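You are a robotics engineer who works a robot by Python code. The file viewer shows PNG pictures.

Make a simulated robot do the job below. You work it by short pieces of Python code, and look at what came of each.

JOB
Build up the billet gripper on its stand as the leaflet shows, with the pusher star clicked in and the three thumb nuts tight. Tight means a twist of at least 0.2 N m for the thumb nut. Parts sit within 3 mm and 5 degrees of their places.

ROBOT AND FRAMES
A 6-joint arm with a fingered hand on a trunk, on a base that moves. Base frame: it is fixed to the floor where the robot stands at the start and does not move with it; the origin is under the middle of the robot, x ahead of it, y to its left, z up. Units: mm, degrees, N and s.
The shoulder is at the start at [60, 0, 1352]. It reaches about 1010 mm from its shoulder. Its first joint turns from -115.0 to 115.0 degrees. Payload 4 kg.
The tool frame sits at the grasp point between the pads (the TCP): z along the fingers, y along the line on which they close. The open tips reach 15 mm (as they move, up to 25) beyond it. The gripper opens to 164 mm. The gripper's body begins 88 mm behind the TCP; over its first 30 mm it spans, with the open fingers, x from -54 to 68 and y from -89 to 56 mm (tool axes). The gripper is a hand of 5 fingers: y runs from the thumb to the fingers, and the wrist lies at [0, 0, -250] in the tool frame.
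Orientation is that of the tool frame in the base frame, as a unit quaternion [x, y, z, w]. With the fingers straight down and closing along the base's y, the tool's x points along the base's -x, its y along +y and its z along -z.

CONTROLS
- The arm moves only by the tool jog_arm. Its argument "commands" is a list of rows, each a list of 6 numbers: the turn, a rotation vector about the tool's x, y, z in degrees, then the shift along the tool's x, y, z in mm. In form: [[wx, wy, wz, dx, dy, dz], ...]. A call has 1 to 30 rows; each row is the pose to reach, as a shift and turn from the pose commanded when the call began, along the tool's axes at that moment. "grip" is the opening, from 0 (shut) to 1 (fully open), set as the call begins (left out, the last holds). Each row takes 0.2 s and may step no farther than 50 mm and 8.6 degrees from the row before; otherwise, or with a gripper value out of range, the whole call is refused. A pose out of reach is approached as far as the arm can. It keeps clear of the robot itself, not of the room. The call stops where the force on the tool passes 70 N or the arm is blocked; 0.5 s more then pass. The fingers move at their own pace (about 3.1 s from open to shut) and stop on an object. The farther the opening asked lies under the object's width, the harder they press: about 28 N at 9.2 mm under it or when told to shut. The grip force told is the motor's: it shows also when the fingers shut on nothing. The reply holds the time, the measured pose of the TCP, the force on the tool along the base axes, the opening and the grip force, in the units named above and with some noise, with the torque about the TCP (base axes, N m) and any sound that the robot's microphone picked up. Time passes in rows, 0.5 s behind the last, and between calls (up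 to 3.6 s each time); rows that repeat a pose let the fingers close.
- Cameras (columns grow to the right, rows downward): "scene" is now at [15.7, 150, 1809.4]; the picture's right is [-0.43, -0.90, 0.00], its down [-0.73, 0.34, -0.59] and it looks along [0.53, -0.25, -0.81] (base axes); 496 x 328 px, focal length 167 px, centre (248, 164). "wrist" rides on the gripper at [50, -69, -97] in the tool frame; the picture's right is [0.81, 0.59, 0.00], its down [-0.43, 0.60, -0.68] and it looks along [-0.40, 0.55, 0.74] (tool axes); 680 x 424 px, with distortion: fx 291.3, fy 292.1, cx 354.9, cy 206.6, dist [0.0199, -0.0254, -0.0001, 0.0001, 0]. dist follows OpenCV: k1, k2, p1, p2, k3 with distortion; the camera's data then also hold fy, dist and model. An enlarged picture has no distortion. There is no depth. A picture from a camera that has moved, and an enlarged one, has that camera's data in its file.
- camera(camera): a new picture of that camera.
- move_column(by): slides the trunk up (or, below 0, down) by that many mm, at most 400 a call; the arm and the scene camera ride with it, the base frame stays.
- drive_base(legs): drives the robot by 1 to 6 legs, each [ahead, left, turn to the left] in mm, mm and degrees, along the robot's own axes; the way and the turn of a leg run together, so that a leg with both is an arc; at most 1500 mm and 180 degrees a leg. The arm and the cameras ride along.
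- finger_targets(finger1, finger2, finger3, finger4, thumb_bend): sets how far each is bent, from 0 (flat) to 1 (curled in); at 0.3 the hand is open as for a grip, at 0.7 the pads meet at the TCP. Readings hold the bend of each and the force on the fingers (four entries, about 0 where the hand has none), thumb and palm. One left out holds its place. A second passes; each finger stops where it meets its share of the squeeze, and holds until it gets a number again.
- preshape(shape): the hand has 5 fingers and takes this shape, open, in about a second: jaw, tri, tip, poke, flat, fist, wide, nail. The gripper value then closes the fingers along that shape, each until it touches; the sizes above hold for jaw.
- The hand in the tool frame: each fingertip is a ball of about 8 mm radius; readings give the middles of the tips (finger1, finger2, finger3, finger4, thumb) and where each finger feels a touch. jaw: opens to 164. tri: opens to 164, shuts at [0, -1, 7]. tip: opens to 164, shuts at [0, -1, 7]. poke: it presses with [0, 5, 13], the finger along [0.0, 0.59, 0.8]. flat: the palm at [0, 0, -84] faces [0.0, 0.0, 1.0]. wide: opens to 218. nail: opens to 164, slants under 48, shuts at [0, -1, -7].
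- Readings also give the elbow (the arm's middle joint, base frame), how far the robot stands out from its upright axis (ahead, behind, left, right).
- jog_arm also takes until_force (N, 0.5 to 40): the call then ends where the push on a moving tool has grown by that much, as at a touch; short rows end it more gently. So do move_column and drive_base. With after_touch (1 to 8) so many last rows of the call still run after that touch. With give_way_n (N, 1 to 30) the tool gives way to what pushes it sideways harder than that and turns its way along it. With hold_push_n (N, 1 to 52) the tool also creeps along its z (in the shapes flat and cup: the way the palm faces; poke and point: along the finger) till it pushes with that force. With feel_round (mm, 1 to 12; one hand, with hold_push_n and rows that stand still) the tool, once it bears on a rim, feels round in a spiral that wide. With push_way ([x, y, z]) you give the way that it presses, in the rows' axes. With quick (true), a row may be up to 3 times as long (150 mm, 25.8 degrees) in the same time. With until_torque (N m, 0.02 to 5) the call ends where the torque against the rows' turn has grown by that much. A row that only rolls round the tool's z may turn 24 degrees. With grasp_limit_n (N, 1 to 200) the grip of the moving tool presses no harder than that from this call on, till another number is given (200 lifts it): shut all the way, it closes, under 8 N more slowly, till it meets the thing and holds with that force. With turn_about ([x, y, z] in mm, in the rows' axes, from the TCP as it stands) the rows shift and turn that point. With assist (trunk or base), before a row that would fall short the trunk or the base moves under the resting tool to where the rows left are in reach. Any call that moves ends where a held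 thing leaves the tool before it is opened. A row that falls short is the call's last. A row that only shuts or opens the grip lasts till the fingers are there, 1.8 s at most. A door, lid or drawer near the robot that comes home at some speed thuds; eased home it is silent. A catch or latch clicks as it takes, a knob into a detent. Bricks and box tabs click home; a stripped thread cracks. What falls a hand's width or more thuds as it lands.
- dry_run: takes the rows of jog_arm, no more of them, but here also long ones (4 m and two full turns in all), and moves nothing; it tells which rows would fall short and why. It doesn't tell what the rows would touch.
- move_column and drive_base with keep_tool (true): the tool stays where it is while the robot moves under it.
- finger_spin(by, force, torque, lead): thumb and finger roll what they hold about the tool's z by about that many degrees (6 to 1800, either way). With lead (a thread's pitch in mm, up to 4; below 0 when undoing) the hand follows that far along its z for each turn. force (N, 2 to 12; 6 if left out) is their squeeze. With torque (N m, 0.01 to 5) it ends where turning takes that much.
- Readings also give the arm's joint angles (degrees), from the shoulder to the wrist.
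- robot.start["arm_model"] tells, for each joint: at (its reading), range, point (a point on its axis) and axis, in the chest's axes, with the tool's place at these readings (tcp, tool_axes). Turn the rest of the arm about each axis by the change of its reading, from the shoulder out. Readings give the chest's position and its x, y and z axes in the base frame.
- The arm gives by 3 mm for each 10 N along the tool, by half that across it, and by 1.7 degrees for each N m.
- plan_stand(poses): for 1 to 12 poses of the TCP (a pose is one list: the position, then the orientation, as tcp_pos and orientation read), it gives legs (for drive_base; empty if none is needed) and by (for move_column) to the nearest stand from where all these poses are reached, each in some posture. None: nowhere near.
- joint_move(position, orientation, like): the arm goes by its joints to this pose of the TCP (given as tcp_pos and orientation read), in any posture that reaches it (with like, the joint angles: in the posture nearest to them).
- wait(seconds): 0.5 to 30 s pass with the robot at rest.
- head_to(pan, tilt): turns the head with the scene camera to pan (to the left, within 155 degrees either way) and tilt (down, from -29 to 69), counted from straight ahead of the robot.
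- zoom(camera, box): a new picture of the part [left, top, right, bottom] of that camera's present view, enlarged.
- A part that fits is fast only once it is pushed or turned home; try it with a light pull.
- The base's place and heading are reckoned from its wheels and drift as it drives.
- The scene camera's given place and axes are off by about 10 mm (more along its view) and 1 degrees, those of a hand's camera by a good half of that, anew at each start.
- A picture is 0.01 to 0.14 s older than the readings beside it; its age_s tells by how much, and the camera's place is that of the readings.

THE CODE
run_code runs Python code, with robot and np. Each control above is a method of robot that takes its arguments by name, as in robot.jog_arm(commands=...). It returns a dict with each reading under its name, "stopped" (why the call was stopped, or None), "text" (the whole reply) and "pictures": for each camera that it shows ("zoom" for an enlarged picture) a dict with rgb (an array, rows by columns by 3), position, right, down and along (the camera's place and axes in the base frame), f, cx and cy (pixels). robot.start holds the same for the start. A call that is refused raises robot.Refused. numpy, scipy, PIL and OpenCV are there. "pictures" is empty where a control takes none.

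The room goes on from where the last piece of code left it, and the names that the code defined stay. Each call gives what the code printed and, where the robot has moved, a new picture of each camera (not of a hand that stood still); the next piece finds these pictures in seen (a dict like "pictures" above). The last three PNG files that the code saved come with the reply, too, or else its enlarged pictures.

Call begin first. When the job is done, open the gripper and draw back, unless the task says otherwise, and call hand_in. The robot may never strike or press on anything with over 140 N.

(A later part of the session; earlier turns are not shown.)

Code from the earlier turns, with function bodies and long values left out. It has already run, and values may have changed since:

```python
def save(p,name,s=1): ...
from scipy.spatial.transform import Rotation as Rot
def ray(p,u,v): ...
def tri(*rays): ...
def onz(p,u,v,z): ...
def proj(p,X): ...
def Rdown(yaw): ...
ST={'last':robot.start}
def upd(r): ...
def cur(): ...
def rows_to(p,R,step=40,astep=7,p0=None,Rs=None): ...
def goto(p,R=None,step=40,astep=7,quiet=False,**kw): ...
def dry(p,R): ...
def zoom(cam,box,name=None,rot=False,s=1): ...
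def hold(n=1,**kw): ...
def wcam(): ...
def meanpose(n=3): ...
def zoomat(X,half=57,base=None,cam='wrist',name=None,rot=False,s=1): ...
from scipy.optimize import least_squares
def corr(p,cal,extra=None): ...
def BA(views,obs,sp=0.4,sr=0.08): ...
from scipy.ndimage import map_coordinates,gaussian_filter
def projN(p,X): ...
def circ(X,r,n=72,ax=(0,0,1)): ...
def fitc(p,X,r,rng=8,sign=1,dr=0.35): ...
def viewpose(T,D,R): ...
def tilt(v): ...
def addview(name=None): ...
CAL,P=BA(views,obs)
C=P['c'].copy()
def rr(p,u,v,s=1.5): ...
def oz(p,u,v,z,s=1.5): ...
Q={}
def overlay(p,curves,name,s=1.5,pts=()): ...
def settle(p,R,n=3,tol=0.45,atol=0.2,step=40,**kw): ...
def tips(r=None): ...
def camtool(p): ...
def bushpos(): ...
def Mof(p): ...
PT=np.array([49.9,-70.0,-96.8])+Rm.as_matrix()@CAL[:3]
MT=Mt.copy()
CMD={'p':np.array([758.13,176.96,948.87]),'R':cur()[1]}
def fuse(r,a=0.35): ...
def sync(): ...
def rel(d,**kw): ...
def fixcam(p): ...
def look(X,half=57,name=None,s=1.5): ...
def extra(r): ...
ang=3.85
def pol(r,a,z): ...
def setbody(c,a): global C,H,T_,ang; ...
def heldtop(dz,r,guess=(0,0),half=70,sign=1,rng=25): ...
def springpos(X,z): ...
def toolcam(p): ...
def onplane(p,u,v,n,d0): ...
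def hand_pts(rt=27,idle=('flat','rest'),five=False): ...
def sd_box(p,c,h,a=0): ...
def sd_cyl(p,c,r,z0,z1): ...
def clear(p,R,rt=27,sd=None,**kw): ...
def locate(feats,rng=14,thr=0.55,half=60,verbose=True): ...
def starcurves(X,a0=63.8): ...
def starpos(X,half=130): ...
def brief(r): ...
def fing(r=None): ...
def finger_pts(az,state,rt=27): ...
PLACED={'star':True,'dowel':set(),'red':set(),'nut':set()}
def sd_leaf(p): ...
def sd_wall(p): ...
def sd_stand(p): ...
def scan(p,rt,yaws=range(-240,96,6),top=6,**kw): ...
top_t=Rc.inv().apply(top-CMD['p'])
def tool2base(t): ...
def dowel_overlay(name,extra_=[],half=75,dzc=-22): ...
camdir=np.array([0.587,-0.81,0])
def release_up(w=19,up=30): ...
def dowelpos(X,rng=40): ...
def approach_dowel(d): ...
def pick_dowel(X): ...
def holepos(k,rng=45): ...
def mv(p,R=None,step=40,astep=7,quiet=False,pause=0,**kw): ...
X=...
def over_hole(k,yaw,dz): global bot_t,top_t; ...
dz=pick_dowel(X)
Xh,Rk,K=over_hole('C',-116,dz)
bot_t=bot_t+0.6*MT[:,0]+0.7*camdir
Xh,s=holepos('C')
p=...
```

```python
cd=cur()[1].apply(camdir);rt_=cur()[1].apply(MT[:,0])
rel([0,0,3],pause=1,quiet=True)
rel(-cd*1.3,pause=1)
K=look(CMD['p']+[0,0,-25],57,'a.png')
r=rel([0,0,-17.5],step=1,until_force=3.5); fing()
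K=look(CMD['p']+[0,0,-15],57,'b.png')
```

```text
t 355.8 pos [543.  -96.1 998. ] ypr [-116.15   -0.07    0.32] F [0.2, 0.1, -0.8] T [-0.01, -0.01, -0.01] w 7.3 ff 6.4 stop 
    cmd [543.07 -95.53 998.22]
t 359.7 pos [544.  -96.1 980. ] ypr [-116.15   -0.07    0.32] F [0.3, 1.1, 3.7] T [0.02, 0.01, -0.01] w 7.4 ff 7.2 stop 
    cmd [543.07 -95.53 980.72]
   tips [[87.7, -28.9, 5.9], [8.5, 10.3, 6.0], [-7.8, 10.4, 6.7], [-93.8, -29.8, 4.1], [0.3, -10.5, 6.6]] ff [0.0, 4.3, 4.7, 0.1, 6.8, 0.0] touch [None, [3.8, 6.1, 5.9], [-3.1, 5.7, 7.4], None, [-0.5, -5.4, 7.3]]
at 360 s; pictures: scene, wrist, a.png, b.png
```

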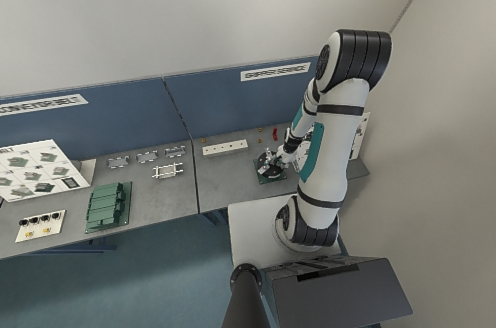

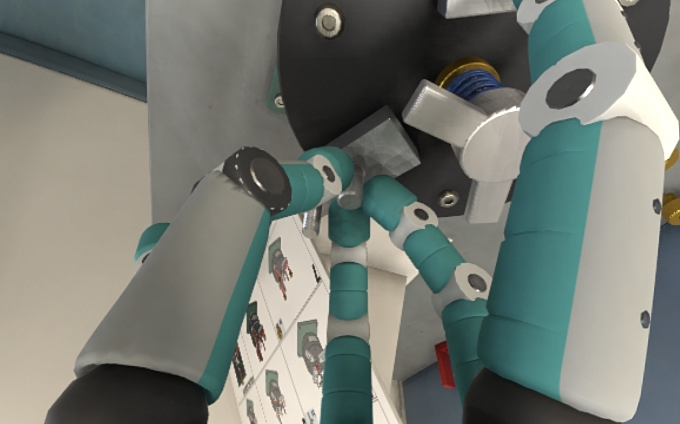

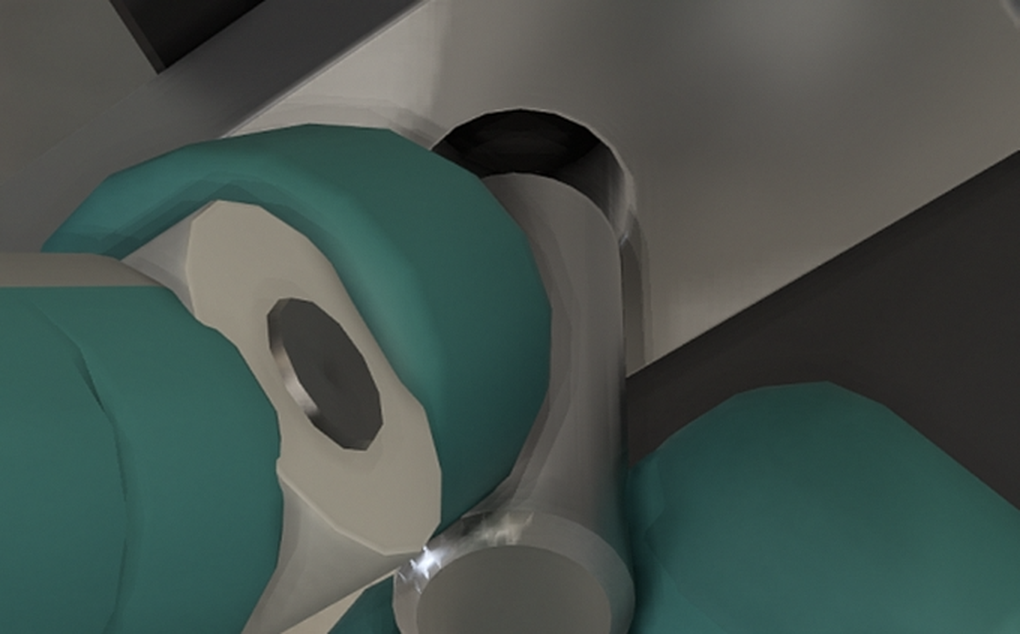

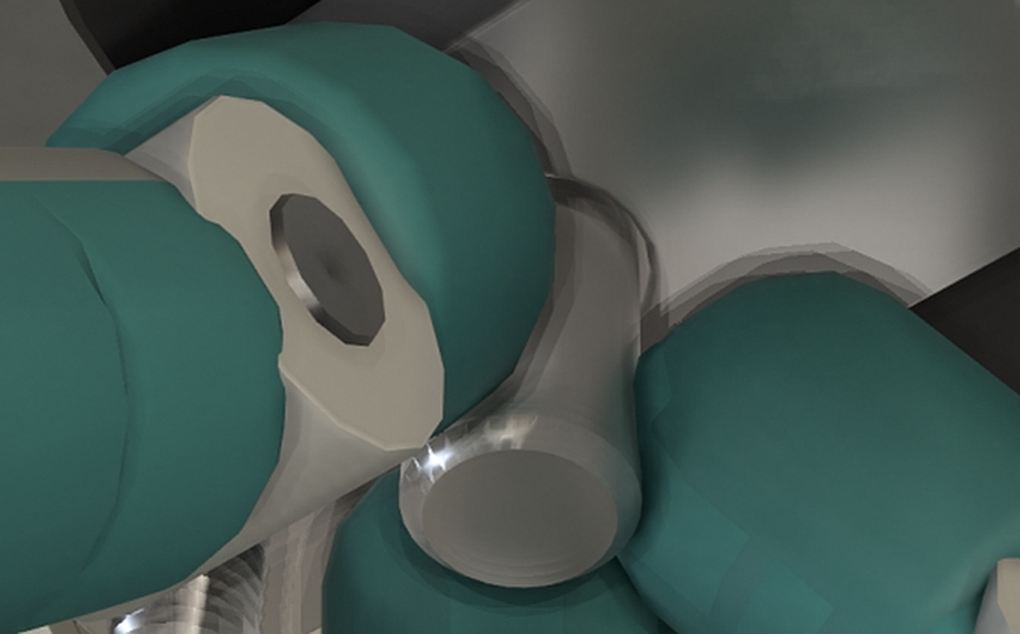

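```python
release_up(); PLACED['dowel'].add('C')
rel([0,20,45],quiet=True)
mv([590,40,1060],Rdown(-130),quiet=True)
hold(4,grip=1)
upd(robot.wait(seconds=.5))
t=locate([(P[n]+[-0.65,1.6,0.4],2.2,0) for n in ('sF','sL','sR')],thr=0.3); print(t)
V1=look(C+[0,0,20],190)
cs=[]
for k in 'ABC': cs+=[circ(H[k]+[0,0,18],4.6),circ(H[k],6.3)]
overlay(V1,cs,'a.png')
mv([720,-10,1010],Rdown(-110),pause=2)
R2a=look([800,-135,890],110,'b.png')
```

```text
t 361.5 pos [544.  -95.7 981.5] ypr [-116.15   -0.07    0.32] F [-0.16, 0.41, 0.75] T [0.01, 0.03, 0.01] w 18.1 ff 0.0 stop 
    [507.56 -45.09 953.4 ] 0.95 [ 0.54 -0.44  0.  ]
    [597.21  15.13 953.2 ] 0.98 [ 0.64 -0.55  0.  ]
    [604.52 -92.64 953.23] 0.97 [ 0.87 -1.03  0.  ]
(array([ 0.67, -0.17,  0.61]), [0.2, 0.1, 0.2])
t 371.0 pos [ 718.9  -11.1 1012.7] ypr [-110.04   -0.13   -0.19] F [0.27, -0.07, -0.33] T [0.01, -0.02, -0.02] w 163.5 ff 0.1 stop 
    cmd [ 719.17  -10.83 1012.03]
at 371 s; pictures: scene, wrist, a.png, b.png
```

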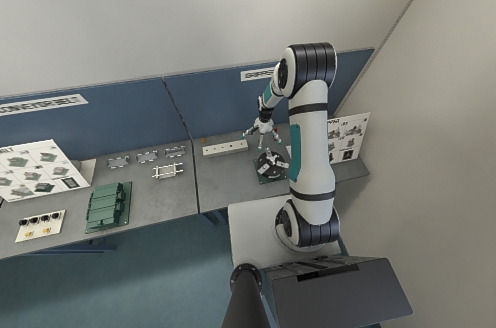

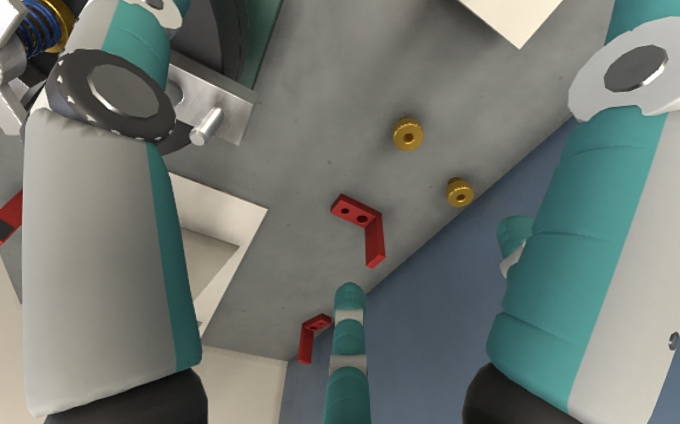

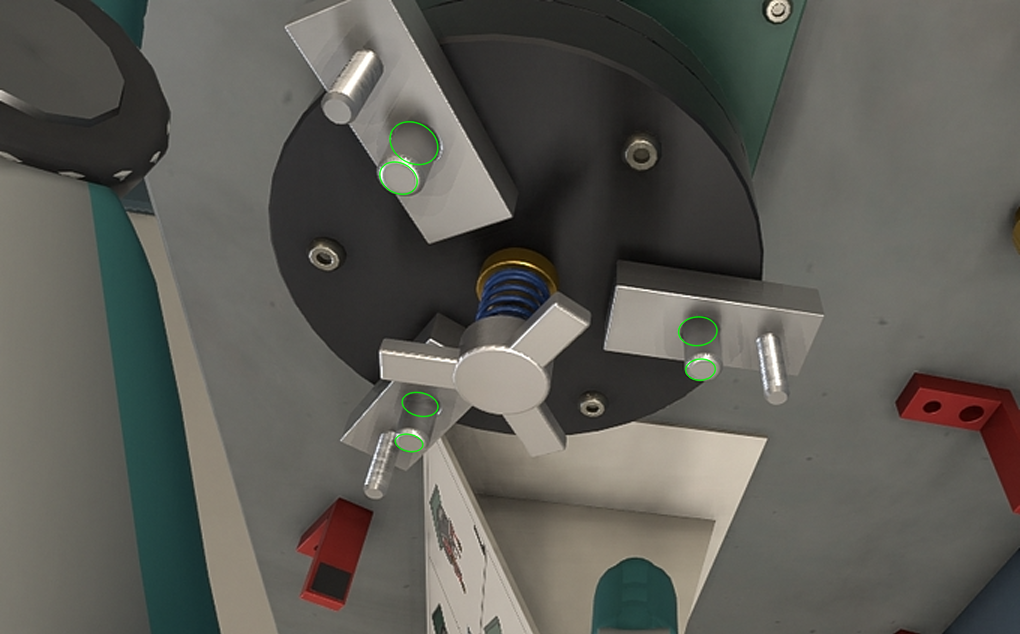

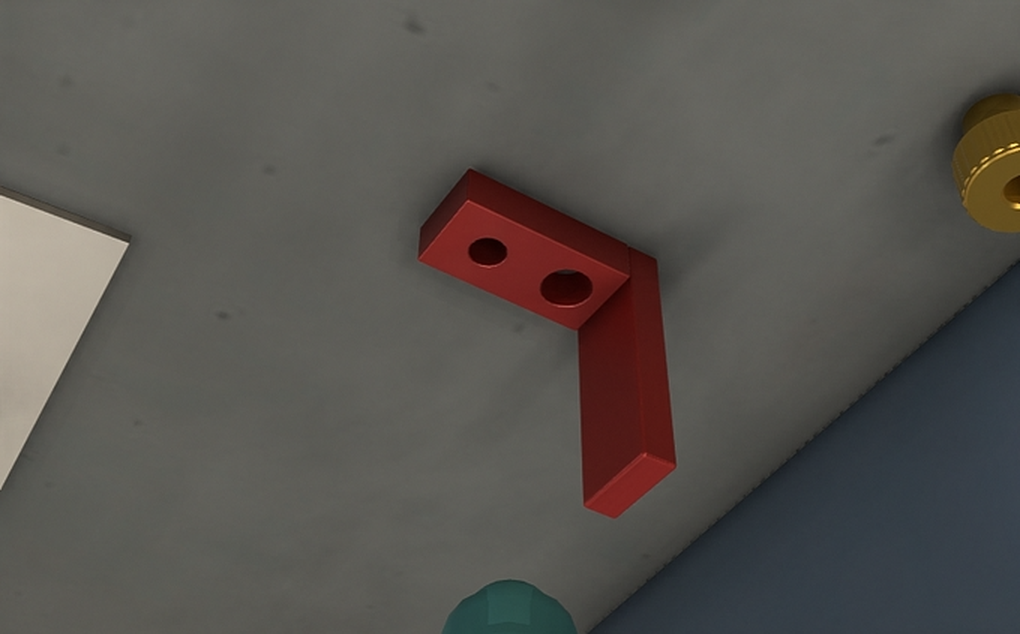

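```python
def rt_now(): return (ST['last']['grip_width']+16)/2
def sd_all(p): return np.minimum(sd_stand(p),sd_wall(p))
def pathclear(p,R=None,rt=None,sd=None,n=14,p0=None,R0_=None,**kw):
    R=CMD['R'] if R is None else R
    p0=CMD['p'] if p0 is None else np.array(p0,float);R0_=CMD['R'] if R0_ is None else R0_
    HP,HR,HL=hand_pts(rt or rt_now(),**kw);w=(R0_.inv()*R).as_rotvec();o=[]
    for s in np.linspace(0,1,n):
        d=(sd or sd_all)(p0+(np.array(p)-p0)*s+(R0_*Rot.from_rotvec(w*s)).apply(HP))-HR
        o.append((round(float(d.min()),1),HL[d.argmin()],round(float(s),2)))
    return min(o)
def smv(p,R=None,need=10,**kw):
    c=pathclear(p,R)
    if c[0]<need: raise RuntimeError(f'clearance {c}')
    return mv(p,R,**kw)
Wa=fixcam(seen['wrist'])
R3a=look([880,-430,890],80); Na=look([830,-30,880],100)
rel([0,0,50],quiet=True)
smv([770,-60,1050],Rdown(-54),pause=2)
R2b=look([800,-135,890],130,'a.png'); Nb=look([830,-30,880],110,'b.png'); save(Na,'c.png',1.5)
```

```text
t 374.0 pos [ 770.3  -59.5 1047.4] ypr [-53.85   0.41   0.46] F [0.01, -0.24, -0.1] T [-0.02, -0.01, 0.01] w 163.5 ff 0.0 stop 
    cmd [ 770.22  -59.62 1048.05]
at 374 s; pictures: scene, wrist, a.png, b.png, c.png
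```

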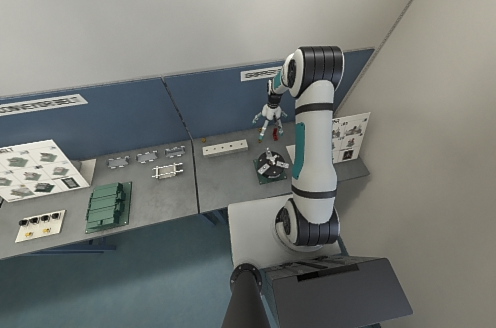

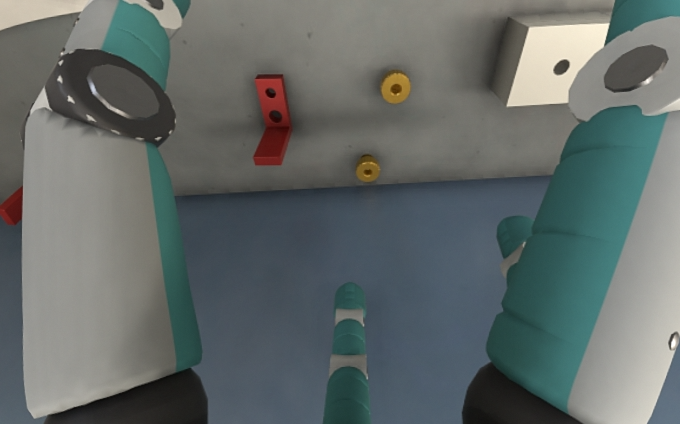

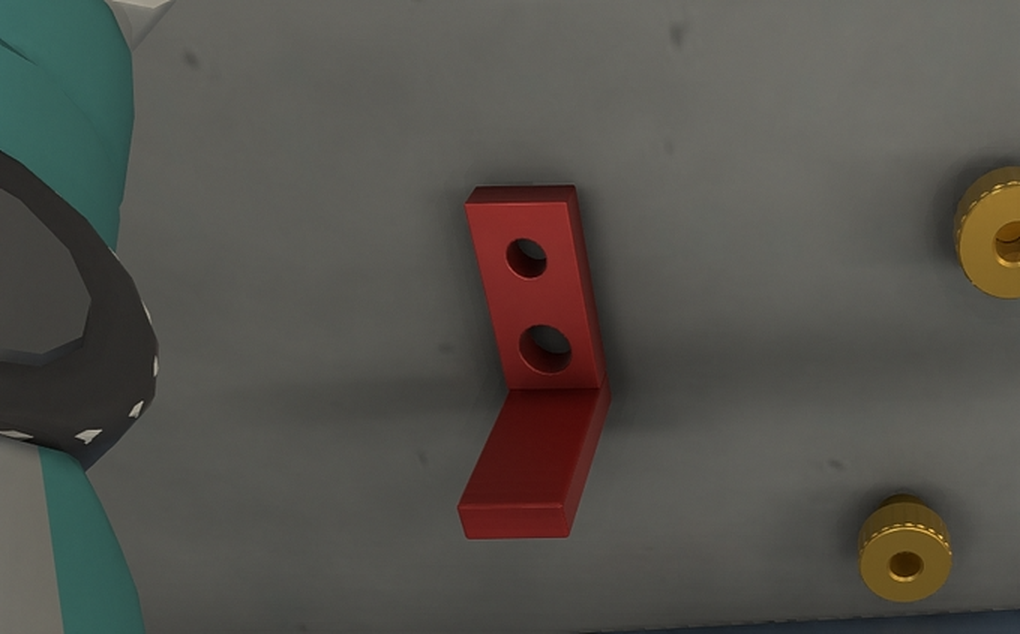

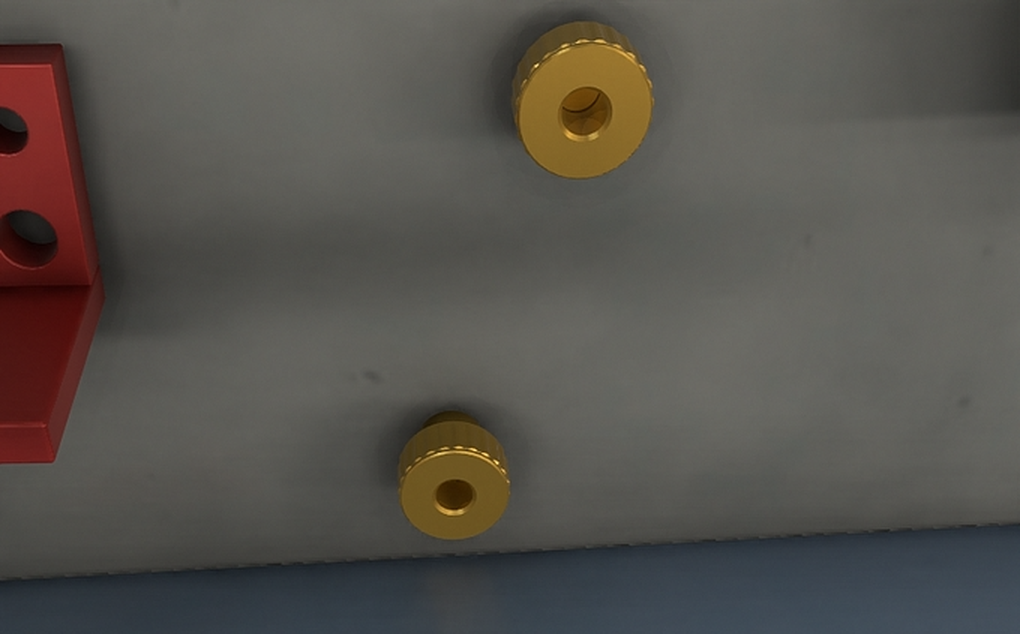

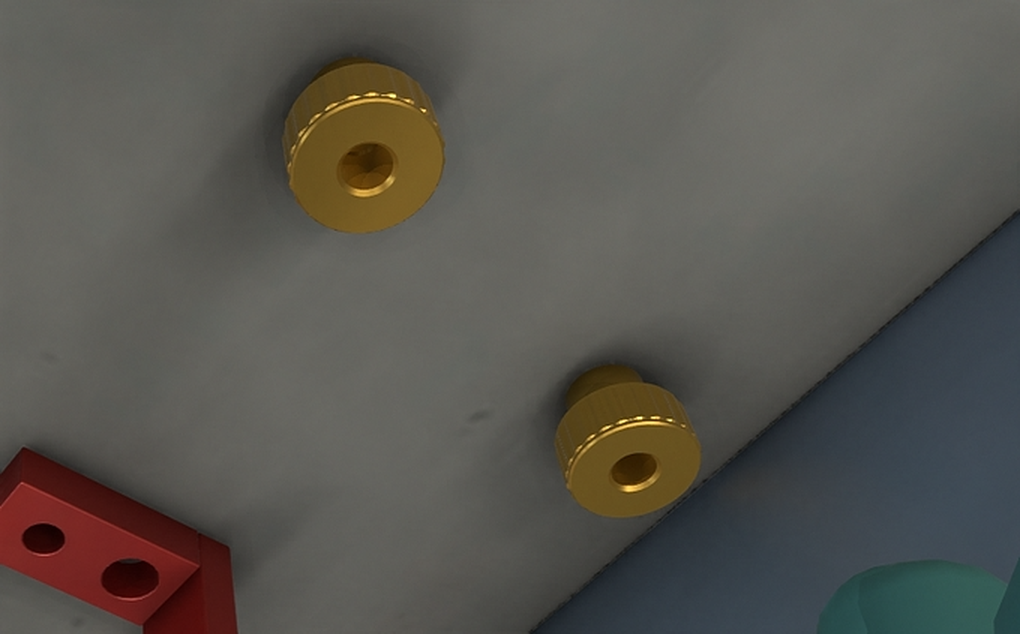

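```python
G={}
for n,a,b in [('toeL',(469,200),(568,202)),('toeR',(419,260),(465,204)),('toeLb',(470,168),(575,184)),('hs',(487.5,251.5),(526,258)),('hb',(566.5,287.5),(545,348)),('inL',(631,275),(598,388)),('inR',(578,330),(510,389)),('topoL',(646,454),(563,504)),('topoR',(583,506),(458,507)),('topiL',(676,464),(568,537)),('topiR',(615,519),(466,538))]:
    X,e=tri(rr(R2a,*a),rr(R2b,*b));G[n]=X;print(n,X,e)
d=G['hs']-G['hb'];a2=np.degrees(np.arctan2(*(G['toeL']+G['toeR']-G['inL']-G['inR'])[[1,0]]));print(a2,np.linalg.norm(d))
for n in G: print(n,Rot.from_euler('z',-a2,degrees=True).apply(G[n]-G['hb']))
for n,a,b in [('nut1',(367,169),(585,113)),('nut2',(634,472),(455,497))]:
    X,e=tri(rr(Na,*a),rr(Nb,*b));Q[n]=X;print(n,X,e)
print('wall',oz(Nb,0,578,862),oz(Nb,1019,524,862),oz(Na,533,630,862),oz(R2a,590,630,862))
X=Q['nut2'];overlay(Na,[circ(X,12),circ(X-[0,0,1],13),circ(X-[0,0,13],13),circ(X-[0,0,23],7.5),circ(X,4.5)],'a.png')
save(R3a,'b.png',1.5)
```

```text
toeL [ 779.32 -121.48  873.53] [0.2, 0.2]
toeR [ 779.99 -145.48  872.98] [0.2, 0.2]
toeLb [ 779.34 -121.88  861.68] [0.2, 0.2]
hs [ 792.5  -133.86  872.78] [0.1, 0.1]
hb [ 815.51 -133.43  872.73] [0.2, 0.2]
inL [ 827.21 -122.03  871.26] [0.1, 0.1]
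inR [ 826.78 -144.45  872.91] [0.3, 0.3]
topoL [ 826.62 -121.05  927.11] [0.3, 0.3]
topoR [ 827.09 -144.83  926.92] [0.1, 0.1]
topiL [ 836.17 -121.9   925.55] [0.1, 0.1]
topiR [ 836.   -145.01  926.71] [0.2, 0.2]
-179.71039594646572 23.010268717538775
toeL [ 36.13 -12.13   0.8 ]
toeR [35.58 11.87  0.26]
toeLb [ 36.11 -11.73 -11.04]
hs [23.01  0.31  0.05]
hb [0. 0. 0.]
inL [-11.76 -11.34  -1.47]
inR [-11.22  11.09   0.18]
topoL [-11.17 -12.32  54.38]
topoR [-11.53  11.46  54.19]
topiL [-20.72 -11.42  52.82]
topiR [-20.44  11.69  53.99]
nut1 [783.76 -19.08 886.14] [0.0, 0.0]
nut2 [873.15 -40.75 886.62] [0.2, 0.2]
wall [ 918.01 -160.92  862.  ] [900.43 109.67 862.  ] [ 914.56 -101.9   862.  ] [ 927.26 -277.79  862.  ]
at 374 s; pictures: a.png, b.png
```

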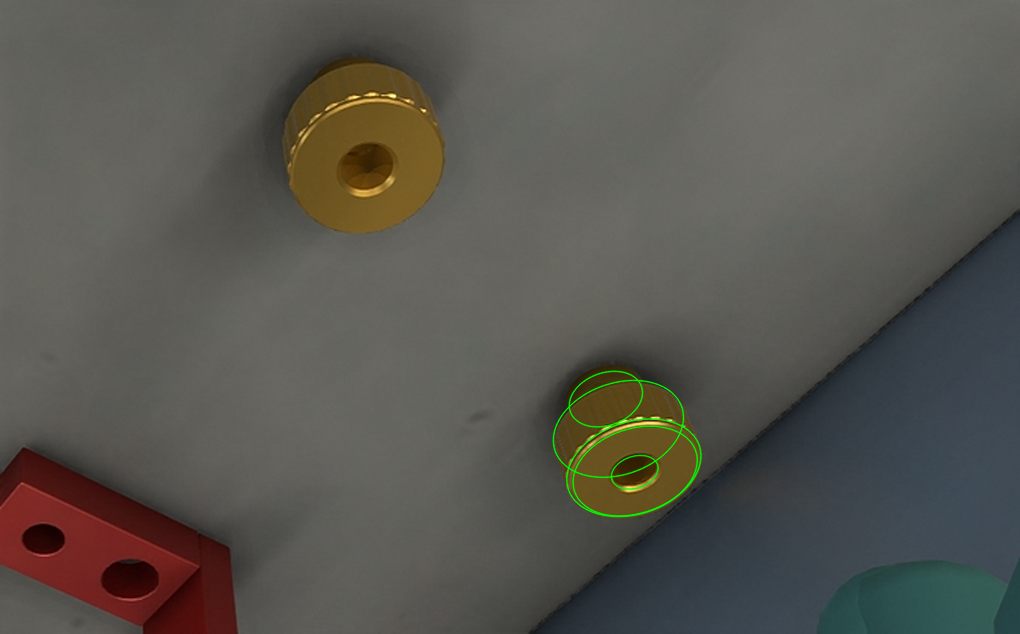

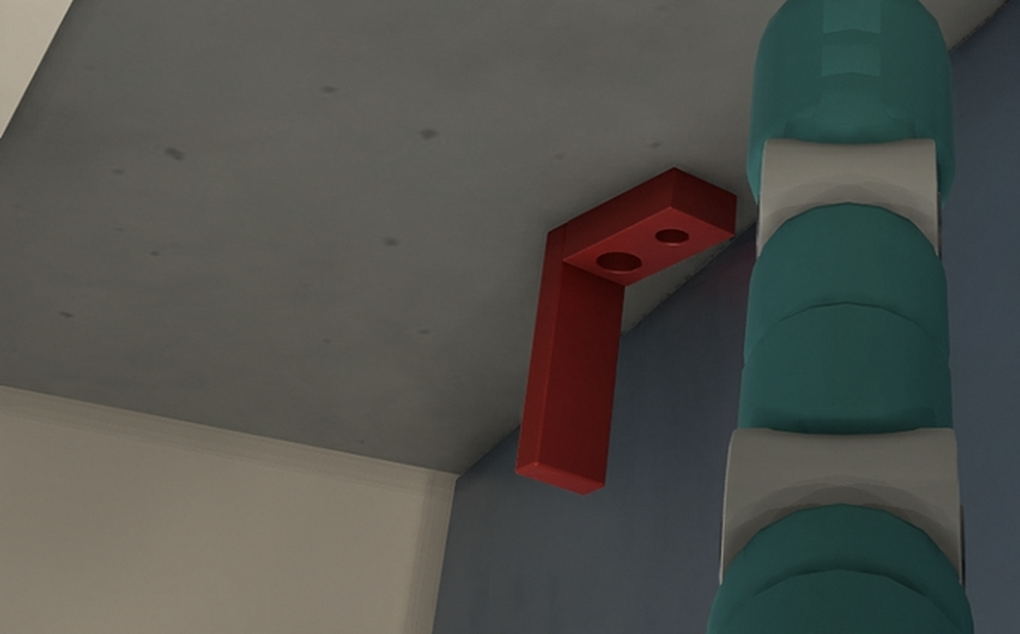

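```python
WALL0=np.array([907.6,0,0.])
XI,XO,XT,HW,FH,UH=-20.6,-11.3,36.0,12.0,12.0,65.5
def red_edges():
    E=[]  # (a,b,n1,n2)
    prof=[(XI,0),(XT,0),(XT,FH),(XO,FH),(XO,UH),(XI,UH)]
    nr=[(0,0,-1),(1,0,0),(0,0,1),(1,0,0),(0,0,1),(-1,0,0)]
    for i in range(6):
        a=prof[i];b=prof[(i+1)%6]
        for s in (-1,1): E.append(((a[0],s*HW,a[1]),(b[0],s*HW,b[1]),nr[i],(0,s,0)))
        E.append(((a[0],-HW,a[1]),(a[0],HW,a[1]),nr[i-1],nr[i]))
    return E
RE=red_edges()
def red_sdf(q): return np.minimum(sd_box(q,[(XI+XT)/2,0,FH/2],[(XT-XI)/2,HW,FH/2]),sd_box(q,[(XI+XO)/2,0,UH/2],[(XO-XI)/2,HW,UH/2]))
def red_samples(cam_l):
    pts=[];tan=[]
    for a,b,n1,n2 in RE:
        a=np.array(a,float);b=np.array(b,float);L=np.linalg.norm(b-a)
        if (cam_l-a)@np.array(n1)<=0 and (cam_l-a)@np.array(n2)<=0: continue
        for t in np.arange(1.5,L-1,1.5): pts.append(a+(b-a)*t/L);tan.append((b-a)/L)
    for x,r_ in ((0,6.5),(23,4.75)):
        for t in np.linspace(0,2*np.pi,28,endpoint=False):
            pts.append(np.array([x+r_*np.cos(t),r_*np.sin(t),FH]));tan.append(np.array([-np.sin(t),np.cos(t),0]))
    pts=np.array(pts);tan=np.array(tan)
    d=cam_l-pts;d/=np.linalg.norm(d,axis=1)[:,None];ok=np.ones(len(pts),bool)
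    for s in np.arange(1.5,80,1.5): ok&=red_sdf(pts+d*s)>-0.25
    return pts[ok],tan[ok]
def redness(K):
    im=K['rgb'].astype(float);return (im[...,0]-np.maximum(im[...,1],im[...,2]))/(im[...,0]+20)
def red_fit(Ks,pos,R,dof=6,ranges=(14,8,4,3),prior=None,verbose=True):
    pos=np.array(pos,float);pre=[]
    for K in Ks:
        im=np.log(K['rgb'].astype(float)+12);pre.append(([gaussian_filter(im[...,c],0.8) for c in range(3)],gaussian_filter(redness(K),0.7)))
    for rg in ranges:
        data=[]
        for K,(ch,rd) in zip(Ks,pre):
            pl,tl=red_samples(R.inv().apply(K['position']-pos))
            Xw=pos+R.apply(pl);uv=projN(K,Xw);tn=projN(K,Xw+R.apply(tl)*0.3)-uv
            n=np.c_[tn[:,1],-tn[:,0]];n/=np.linalg.norm(n,axis=1)[:,None]
            ss=np.arange(-rg,rg+.01,0.5);S_=uv[:,None,:]+ss[None,:,None]*n[:,None,:]
            f=lambda g,o:map_coordinates(g,(S_+o*n[:,None,:]-0.5).transpose(2,0,1)[::-1],order=1,mode='nearest')
            G_=np.sqrt(sum((f(g,1)-f(g,-1))**2 for g in ch))
            isred=np.maximum(f(rd,2.5),f(rd,-2.5))>0.25
            G_=np.tanh(G_*4)*isred*np.exp(-0.5*(ss/rg/1.2)**2)+0.05*np.minimum(G_,2)*isred
            j=G_.argmax(1);ok=(G_.max(1)>0.2)&(j>0)&(j<len(ss)-1)&(uv[:,0]>3)&(uv[:,0]<676)&(uv[:,1]>3)&(uv[:,1]<420)
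            data.append((K,pl[ok],S_[np.arange(len(j)),j][ok],n[ok]))
        def unpack(x):
            if dof==6: return pos+x[:3],Rot.from_rotvec(x[3:],degrees=True)*R
            if dof==4: return pos+x[:3],Rot.from_rotvec([0,0,x[3]],degrees=True)*R
            return pos+[x[0],x[1],0],Rot.from_rotvec([0,0,x[2]],degrees=True)*R
        def res(x):
            p_,R_=unpack(x)
            return np.concatenate([((projN(K,p_+R_.apply(pl))-m)*n).sum(1) for K,pl,m,n in data]+[x*0.3])
        s=least_squares(res,np.zeros(dof),loss='cauchy',f_scale=max(0.7,rg/5))
        pos,R=unpack(s.x)
    if verbose: print('red fit',pos,'ypr',R.as_euler('ZYX',degrees=True),'n',len(s.fun),'inl',int((np.abs(s.fun)<1).sum()))
    return pos,R
def red_curves(pos,R):
    cs=[pos+R.apply([a,b]) for a,b,_,_ in RE]
    return cs+[pos+R.apply(circ([0,0,FH],6.5)),pos+R.apply(circ([23,0,FH],4.75))]
def Rz(a): return Rot.from_euler('z',a,degrees=True)
def sd_red(p,k):
    a=ang+120*'ABC'.index(k);return [red_sdf(Rz(-a).apply(p-H[k]))]
pr,Rr=red_fit([R2a,R2b],[815.5,-133.4,861.2],Rz(180.3),dof=6)
overlay(R2a,red_curves(pr,Rr),'a.png');overlay(R2b,red_curves(pr,Rr),'b.png')
for uv in [(619,262),(672,237)]: print(oz(R3a,*uv,873.3))
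```

```text
red fit [ 815.54 -133.36  861.11] ypr [-178.99    0.06   -0.11] n 727 inl 718
[ 905.05 -416.25  873.3 ]
[ 909.75 -393.91  873.3 ]
at 374 s; pictures: a.png, b.png
```

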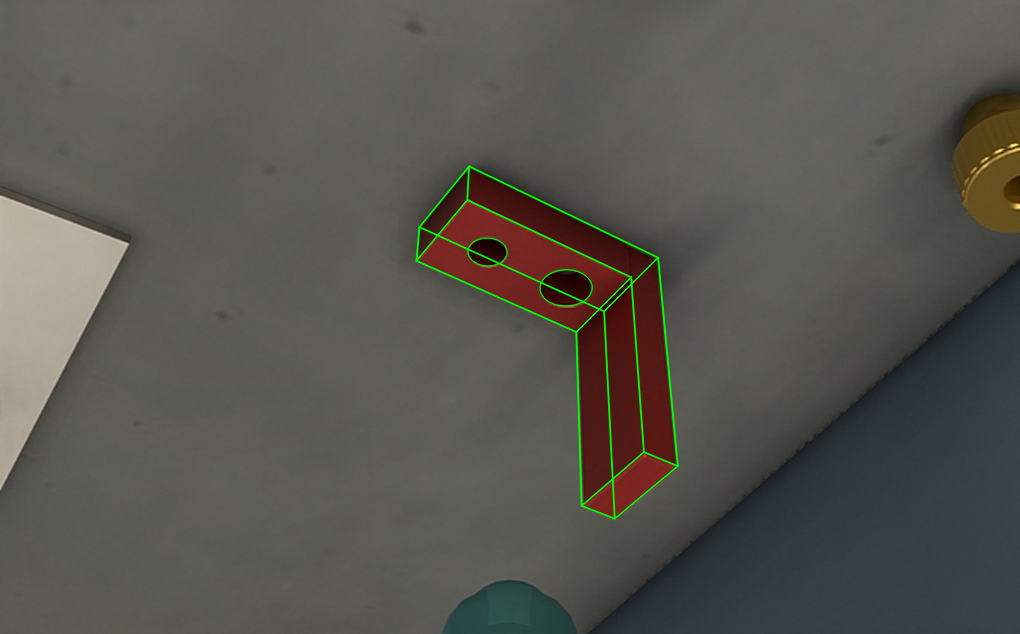

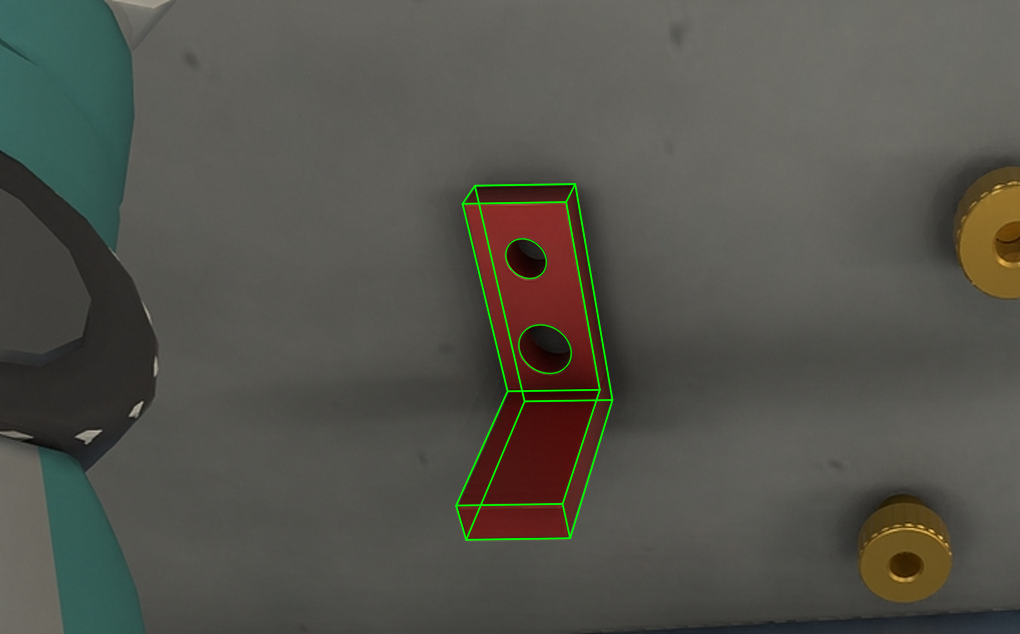

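```python
pr[2]=861.2
def red_grasp(pos,R,thumb_out=True,depth=11):
    a=R.as_euler('ZYX',degrees=True)[0]
    yaw=a-270 if thumb_out else a-90
    p=pos+Rz(a).apply([-17.5 if thumb_out else -15,0,UH-depth+7])
    return p,Rdown(yaw)
p,Rg=red_grasp(pr,Rr);print(p,clear(p,Rg,25,sd=sd_all))
hold(4,grip=34/164)
smv([p[0]-30,p[1],1040],Rg)
smv([p[0],p[1],965],Rg,step=15,pause=1)
K=look(pr+[5,0,25],150)
pr,Rr=red_fit([K],pr,Rz(181),dof=4)
overlay(K,red_curves(pr,Rr),'a.png')
```

```text
[ 833.04 -133.05  922.7 ] (22.6, 'f2')
t 379.4 pos [ 802.9 -134.9 1039.2] ypr [-89.35  -0.08  -0.08] F [0.6, -0.1, -0.1] T [0.02, 0.0, 0.02] w 33.4 ff 0.1 stop 
    cmd [ 802.93 -134.44 1039.4 ]
t 381.2 pos [ 832.8 -132.6  963.3] ypr [-88.87   0.08  -0.08] F [0.6, 0.5, -0.3] T [-0.02, -0.02, 0.02] w 33.4 ff 0.0 stop 
    cmd [ 832.91 -132.82  964.11]
red fit [ 814.95 -133.9   860.75] ypr [-179.2    0.     0. ] n 341 inl 313
at 381 s; pictures: scene, wrist, a.png
```

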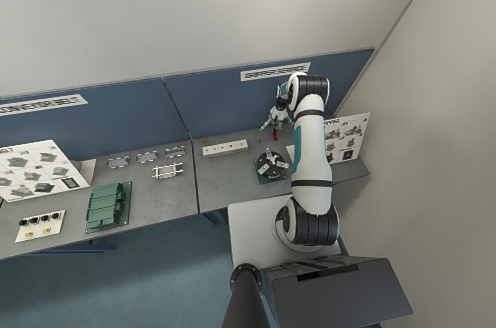

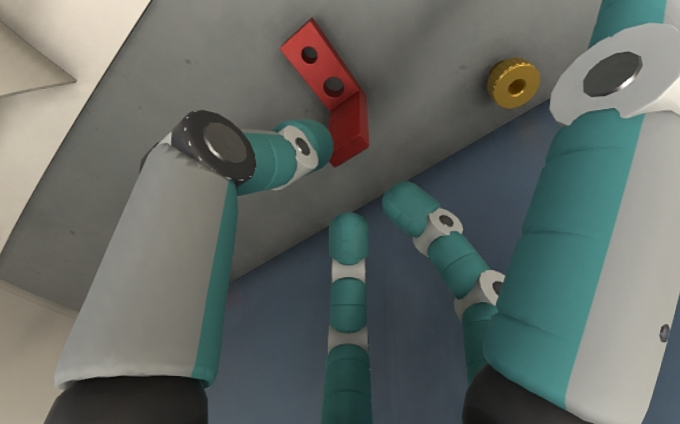

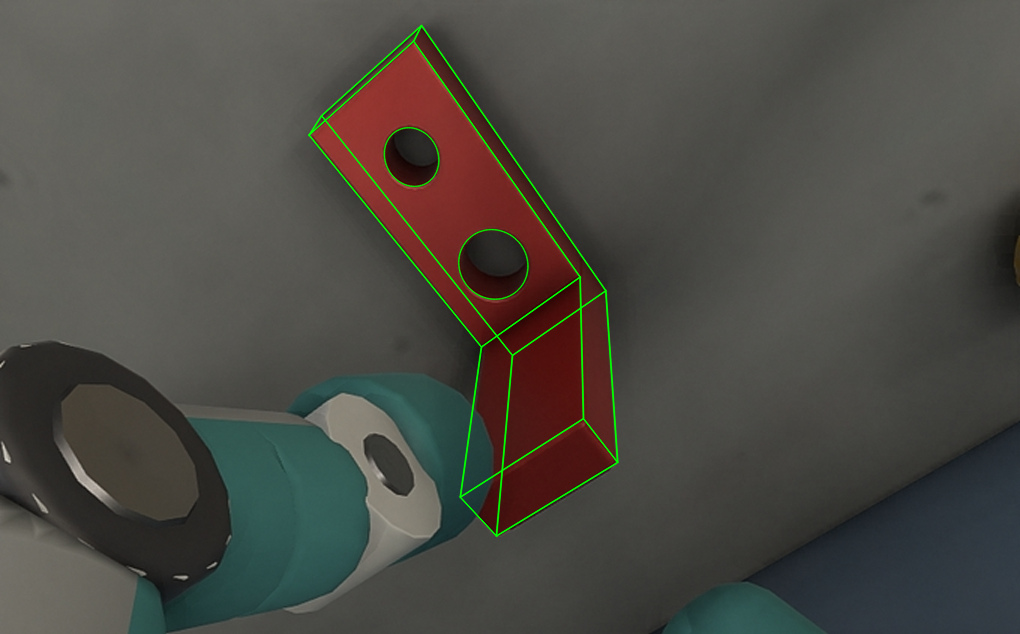

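```python
p,Rg=red_grasp(pr,Rr)
mv([p[0],p[1],945],Rg,step=10,quiet=True)
mv(p,Rg,step=4,until_force=3,pause=1)
K=look(pr+[5,0,25],150); pr,Rr=red_fit([K],pr,Rr,dof=4); p2,_=red_grasp(pr,Rr); print('err',p2-CMD['p'])
if np.linalg.norm((p2-CMD['p'])[:2])>0.8: mv(p2,Rg,pause=1)
r=hold(6,grip=0,grasp_limit_n=20); brief(r); fing()
K=look(pr+[5,0,25],150); pr,Rr=red_fit([K],pr,Rr,dof=6)
def inhand(pos,R):
    Rc=cur()[1];return Rc.inv().apply(pos-CMD['p']),Rc.inv()*R
def outhand(h):
    Rc=cur()[1];return CMD['p']+Rc.apply(h[0]),Rc*h[1]
hd=inhand(pr,Rr)
r=rel([0,0,25],step=4); fing()
def red_held(name=None):
    global hd
    pos,R=outhand(hd)
    K=look(pos+R.apply([5,0,25]),150); pos,R=red_fit([K],pos,R,dof=6,ranges=(20,12,6,3)); hd=inhand(pos,R)
    if name: overlay(K,red_curves(pos,R),name)
    return pos,R,K
pos,R,K=red_held('a.png');print(hd[0])
```

```text
t 384.3 pos [ 833.1 -133.   921.6] ypr [-89.43  -0.32  -0.16] F [0.2, 0.5, 0.2] T [0.02, 0.0, 0.01] w 33.4 ff 0.2 stop 
    cmd [ 832.64 -133.47  922.06]
red fit [ 814.57 -133.48  859.41] ypr [-179.49    0.      0.  ] n 319 inl 271
err [-0.58  0.14 -1.15]
t 386.8 pos [ 832.9 -132.5  921.1] ypr [-89.43  -0.32  -0.16] F [-0.05, -0.17, -0.03] T [-0.02, -0.02, 0.0] w 10.0 ff 20.2 stop 
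   tips [[96.9, -32.1, 1.3], [6.8, 11.2, 5.1], [-6.9, 11.3, 5.7], [-95.5, -30.4, 3.0], [0.1, -10.2, 5.8]] ff [0.1, 9.9, 11.3, 0.1, 18.9, 0.0] touch [None, [6.1, 7.2, 5.3], [-6.0, 6.1, 5.9], None, [0.5, -5.0, 6.0]]
red fit [ 816.64 -132.53  860.13] ypr [-179.78    0.21   -1.61] n 324 inl 278
t 388.6 pos [ 832.1 -135.3  948.5] ypr [-89.35   0.08   0.08] F [-0.1, -0.3, -0.7] T [0.01, -0.03, 0.0] w 9.7 ff 20.0 stop 
    cmd [ 832.48 -134.02  947.49]
   tips [[96.4, -31.9, 2.1], [7.6, 9.9, 5.3], [-7.2, 10.4, 6.3], [-90.8, -29.9, 5.2], [0.1, -10.2, 5.8]] ff [0.0, 9.8, 11.3, 0.0, 19.7, 0.0] touch [None, [6.8, 4.7, 5.9], [-6.5, 5.4, 6.2], None, [0.0, -4.6, 6.3]]
red fit [ 816.75 -132.53  885.22] ypr [-179.61    1.46   -2.01] n 327 inl 294
[  1.57 -15.62  62.29]
at 389 s; pictures: scene, wrist, a.png
```

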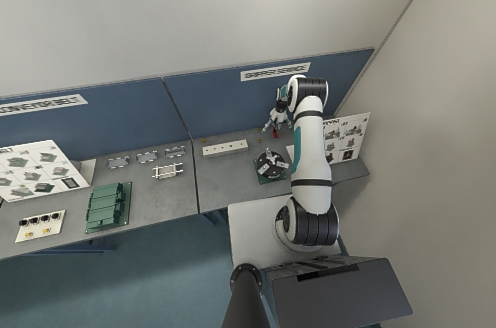

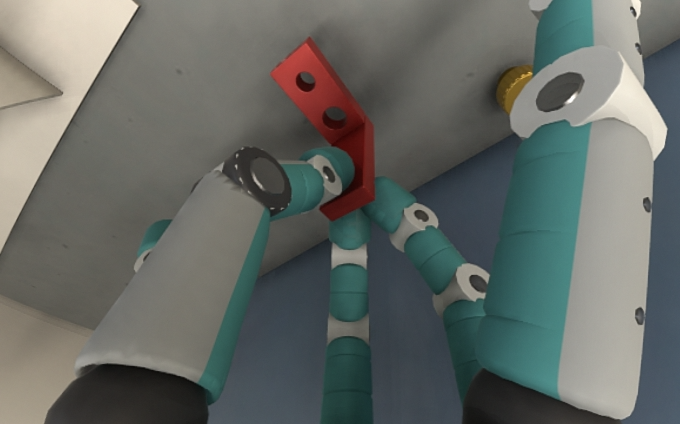

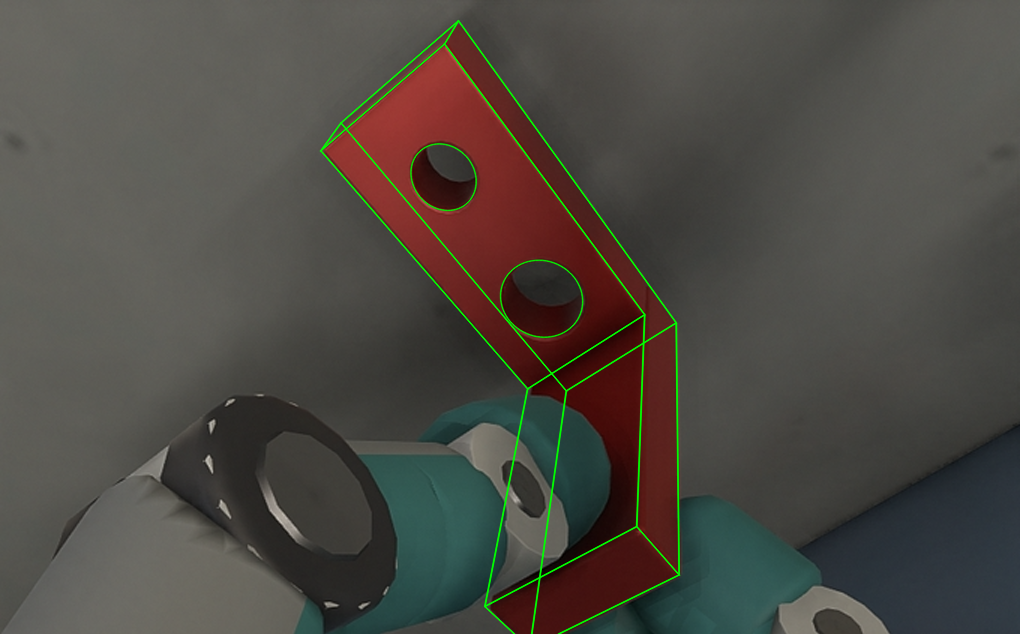

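```python
def red_score(Ks,pos,R):
    tot=0
    for K in Ks:
        g=[gaussian_filter(np.log(K['rgb'][...,c].astype(float)+12),0.6) for c in range(3)]
        pl,tl=red_samples(R.inv().apply(K['position']-pos))
        Xw=pos+R.apply(pl);uv=projN(K,Xw);tn=projN(K,Xw+R.apply(tl)*0.3)-uv
        n=np.c_[tn[:,1],-tn[:,0]];n/=np.linalg.norm(n,axis=1)[:,None]
        f=lambda g_,o:map_coordinates(g_,(uv+o*n-0.5).T[::-1],order=1,mode='nearest')
        tot+=np.mean(np.sqrt(sum((f(g_,.6)-f(g_,-.6))**2 for g_ in g))**0.7)
    return tot
p0_,R0r=red_fit([R2a,R2b],[815.5,-133.4,861.2],Rz(181),dof=4)
for it in range(2):
    for nm in ['HW','XT','XI','XO','UH','FH']:
        v0=globals()[nm];sc=[]
        for dv in np.arange(-.8,.81,.1):
            globals()[nm]=v0+dv;RE=red_edges();sc.append((red_score([R2a,R2b],p0_,R0r),v0+dv))
        globals()[nm]=round(max(sc)[1],2);RE=red_edges()
    p0_,R0r=red_fit([R2a,R2b],p0_,R0r,dof=4,ranges=(3,))
print(HW,XT,XI,XO,UH,FH)
pos,R,K=red_held();print(hd[0])
def red_target(k,h,t=np.zeros(3)):
    Rt=Rz(ang+120*'ABC'.index(k));Rtool=Rt*hd[1].inv()
    return H[k]+t+[0,0,h]-Rtool.apply(hd[0]),Rtool
mv([CMD['p'][0]-20,CMD['p'][1],1010],step=15,quiet=True)
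smv([790,-90,1100],step=20,quiet=True)
p,Rt=red_target('B',72);print(p,clear(*red_target('B',0),14,sd=sd_all))
smv(p,Rt,step=25,astep=5)
pos,R,K=red_held()
p,Rt=red_target('B',45);smv(p,Rt,step=8,pause=1)
pos,R,K=red_held('a.png')
SC={n:pol(62.35,ang+a,C[2]+3.1) for n,a in (('sL',60),('sF',180),('sR',300))}
def body_feats(): return [(SC[n],2.2,0) for n in SC]+[(T_[k],2.9,0) for k in 'ABC']
t=locate(body_feats(),thr=0.7,rng=12);print(t)
```

```text
red fit [ 815.52 -133.42  861.1 ] ypr [-179.08    0.      0.  ] n 724 inl 703
red fit [ 815.4  -133.3   861.27] ypr [-179.07    0.      0.  ] n 720 inl 707
red fit [ 815.32 -133.21  861.39] ypr [-179.05    0.      0.  ] n 720 inl 711
11.7 35.7 -20.4 -11.4 65.7 11.7
red fit [ 816.42 -131.93  887.3 ] ypr [-179.37    2.47   -1.5 ] n 323 inl 277
[  2.18 -15.95  60.22]
[ 545.95   -6.66 1095.88] (16.2, 'f3')
t 394.7 pos [ 543.5   -7.1 1093.4] ypr [-145.8     2.95    1.01] F [0.4, -0.2, -1.1] T [-0.01, 0.0, 0.02] w 9.8 ff 19.9 stop 
    cmd [ 544.11   -6.99 1094.02]
red fit [ 534.37    7.45 1033.65] ypr [124.03   1.24   0.9 ] n 326 inl 257
t 395.8 pos [ 547.6   -5.9 1069.8] ypr [-146.2     2.54    2.82] F [-0.1, -0.6, -0.3] T [0.02, 0.0, -0.03] w 9.8 ff 20.3 stop 
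    cmd [ 546.37   -6.58 1069.5 ]
red fit [ 537.41   10.01 1010.3 ] ypr [124.08   0.34  -0.25] n 323 inl 246
    [597.18  15.17 953.3 ] 0.91 [ 0.   -0.36  0.  ]
    [507.49 -44.99 953.3 ] 0.57 [-2.27  0.92  0.  ]
    [604.43 -92.58 953.3 ] 0.79 [ 0.01 -0.08  0.  ]
    [652.71 -35.21 990.4 ] 0.56 [-0.54  0.2   0.  ]
    [523.36  28.3  990.4 ] 0.18 [-1.76 -2.16  0.  ]
    [ 533.03 -115.48  990.4 ] 0.04 [3.09 2.99 0.  ]
(array([ 0.12, -0.52, -0.57]), [0.0, 0.0])
at 396 s; pictures: scene, wrist, a.png
```

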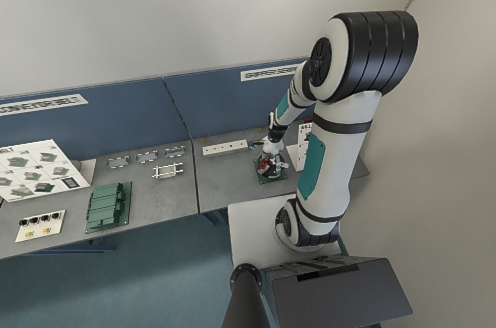

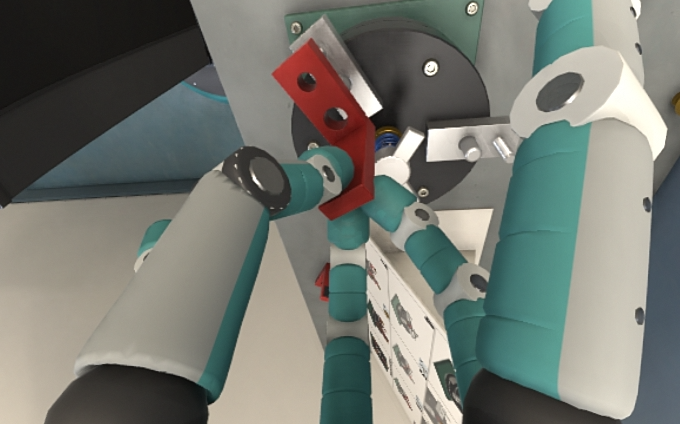

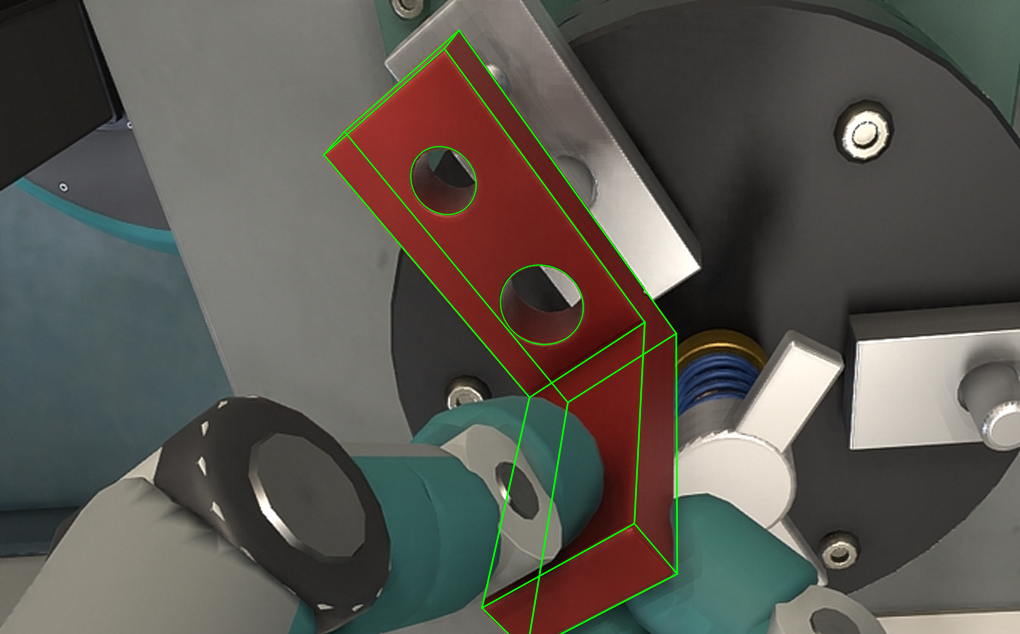

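```python
def fixdepth(z=60.5):
    global hd
    d=hd[0]-PT; hd=(hd[0]+d*(z-hd[0][2])/d[2],hd[1])
print(hd[0]);fixdepth();print(hd[0])
def jaw_curves(k,t):
    a=ang+120*'ABC'.index(k);o=np.array([C[0],C[1],C[2]+14.2])+t
    return [o+Rz(a).apply([[29.5,-13.5,0],[97.5,-13.5,0],[97.5,13.5,0],[29.5,13.5,0]]),circ(T_[k]+t,2.9),circ(H[k]+t+[0,0,18],4.6)]
tt=t[0]
p,Rt=red_target('B',29.5,tt);mv(p,Rt,step=4,pause=1)
pos,R,K=red_held();fixdepth()
t=locate(body_feats(),thr=0.7,rng=8);print(t)
if t: tt=t[0]
pos,R=outhand(hd);print('err',H['B']+tt-pos,R.as_euler('ZYX',degrees=True))
overlay(K,red_curves(pos,R)[-2:]+jaw_curves('B',tt),'a.png')
```

```text
[  2.36 -14.85  60.28]
[  2.29 -14.78  60.5 ]
t 397.3 pos [ 546.5   -7.1 1054.8] ypr [-146.57    2.56    2.94] F [-1.1, 0.1, -1.4] T [-0.01, 0.02, -0.02] w 9.9 ff 19.4 stop 
    cmd [ 545.86   -7.76 1053.23]
red fit [537.01   9.06 994.06] ypr [123.69   0.44  -0.72] n 324 inl 240
    [597.18  15.17 953.3 ] 0.9 [ 0.37 -0.4   0.  ]
    [507.49 -44.99 953.3 ] 0.32 [ 0.07 -2.6   0.  ]
    [604.43 -92.58 953.3 ] 0.82 [ 0.75 -0.85  0.  ]
    [652.71 -35.21 990.4 ] 0.15 [0.89 1.88 0.  ]
    [523.36  28.3  990.4 ] 0.39 [-1.6  -1.31  0.  ]
    [ 533.03 -115.48  990.4 ] 0.21 [0.01 0.14 0.  ]
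(array([ 0.37, -0.15,  0.82]), [0.2, 0.2])
err [ -0.45   0.06 -28.63] [123.69   0.44  -0.72]
at 397 s; pictures: scene, wrist, a.png
```

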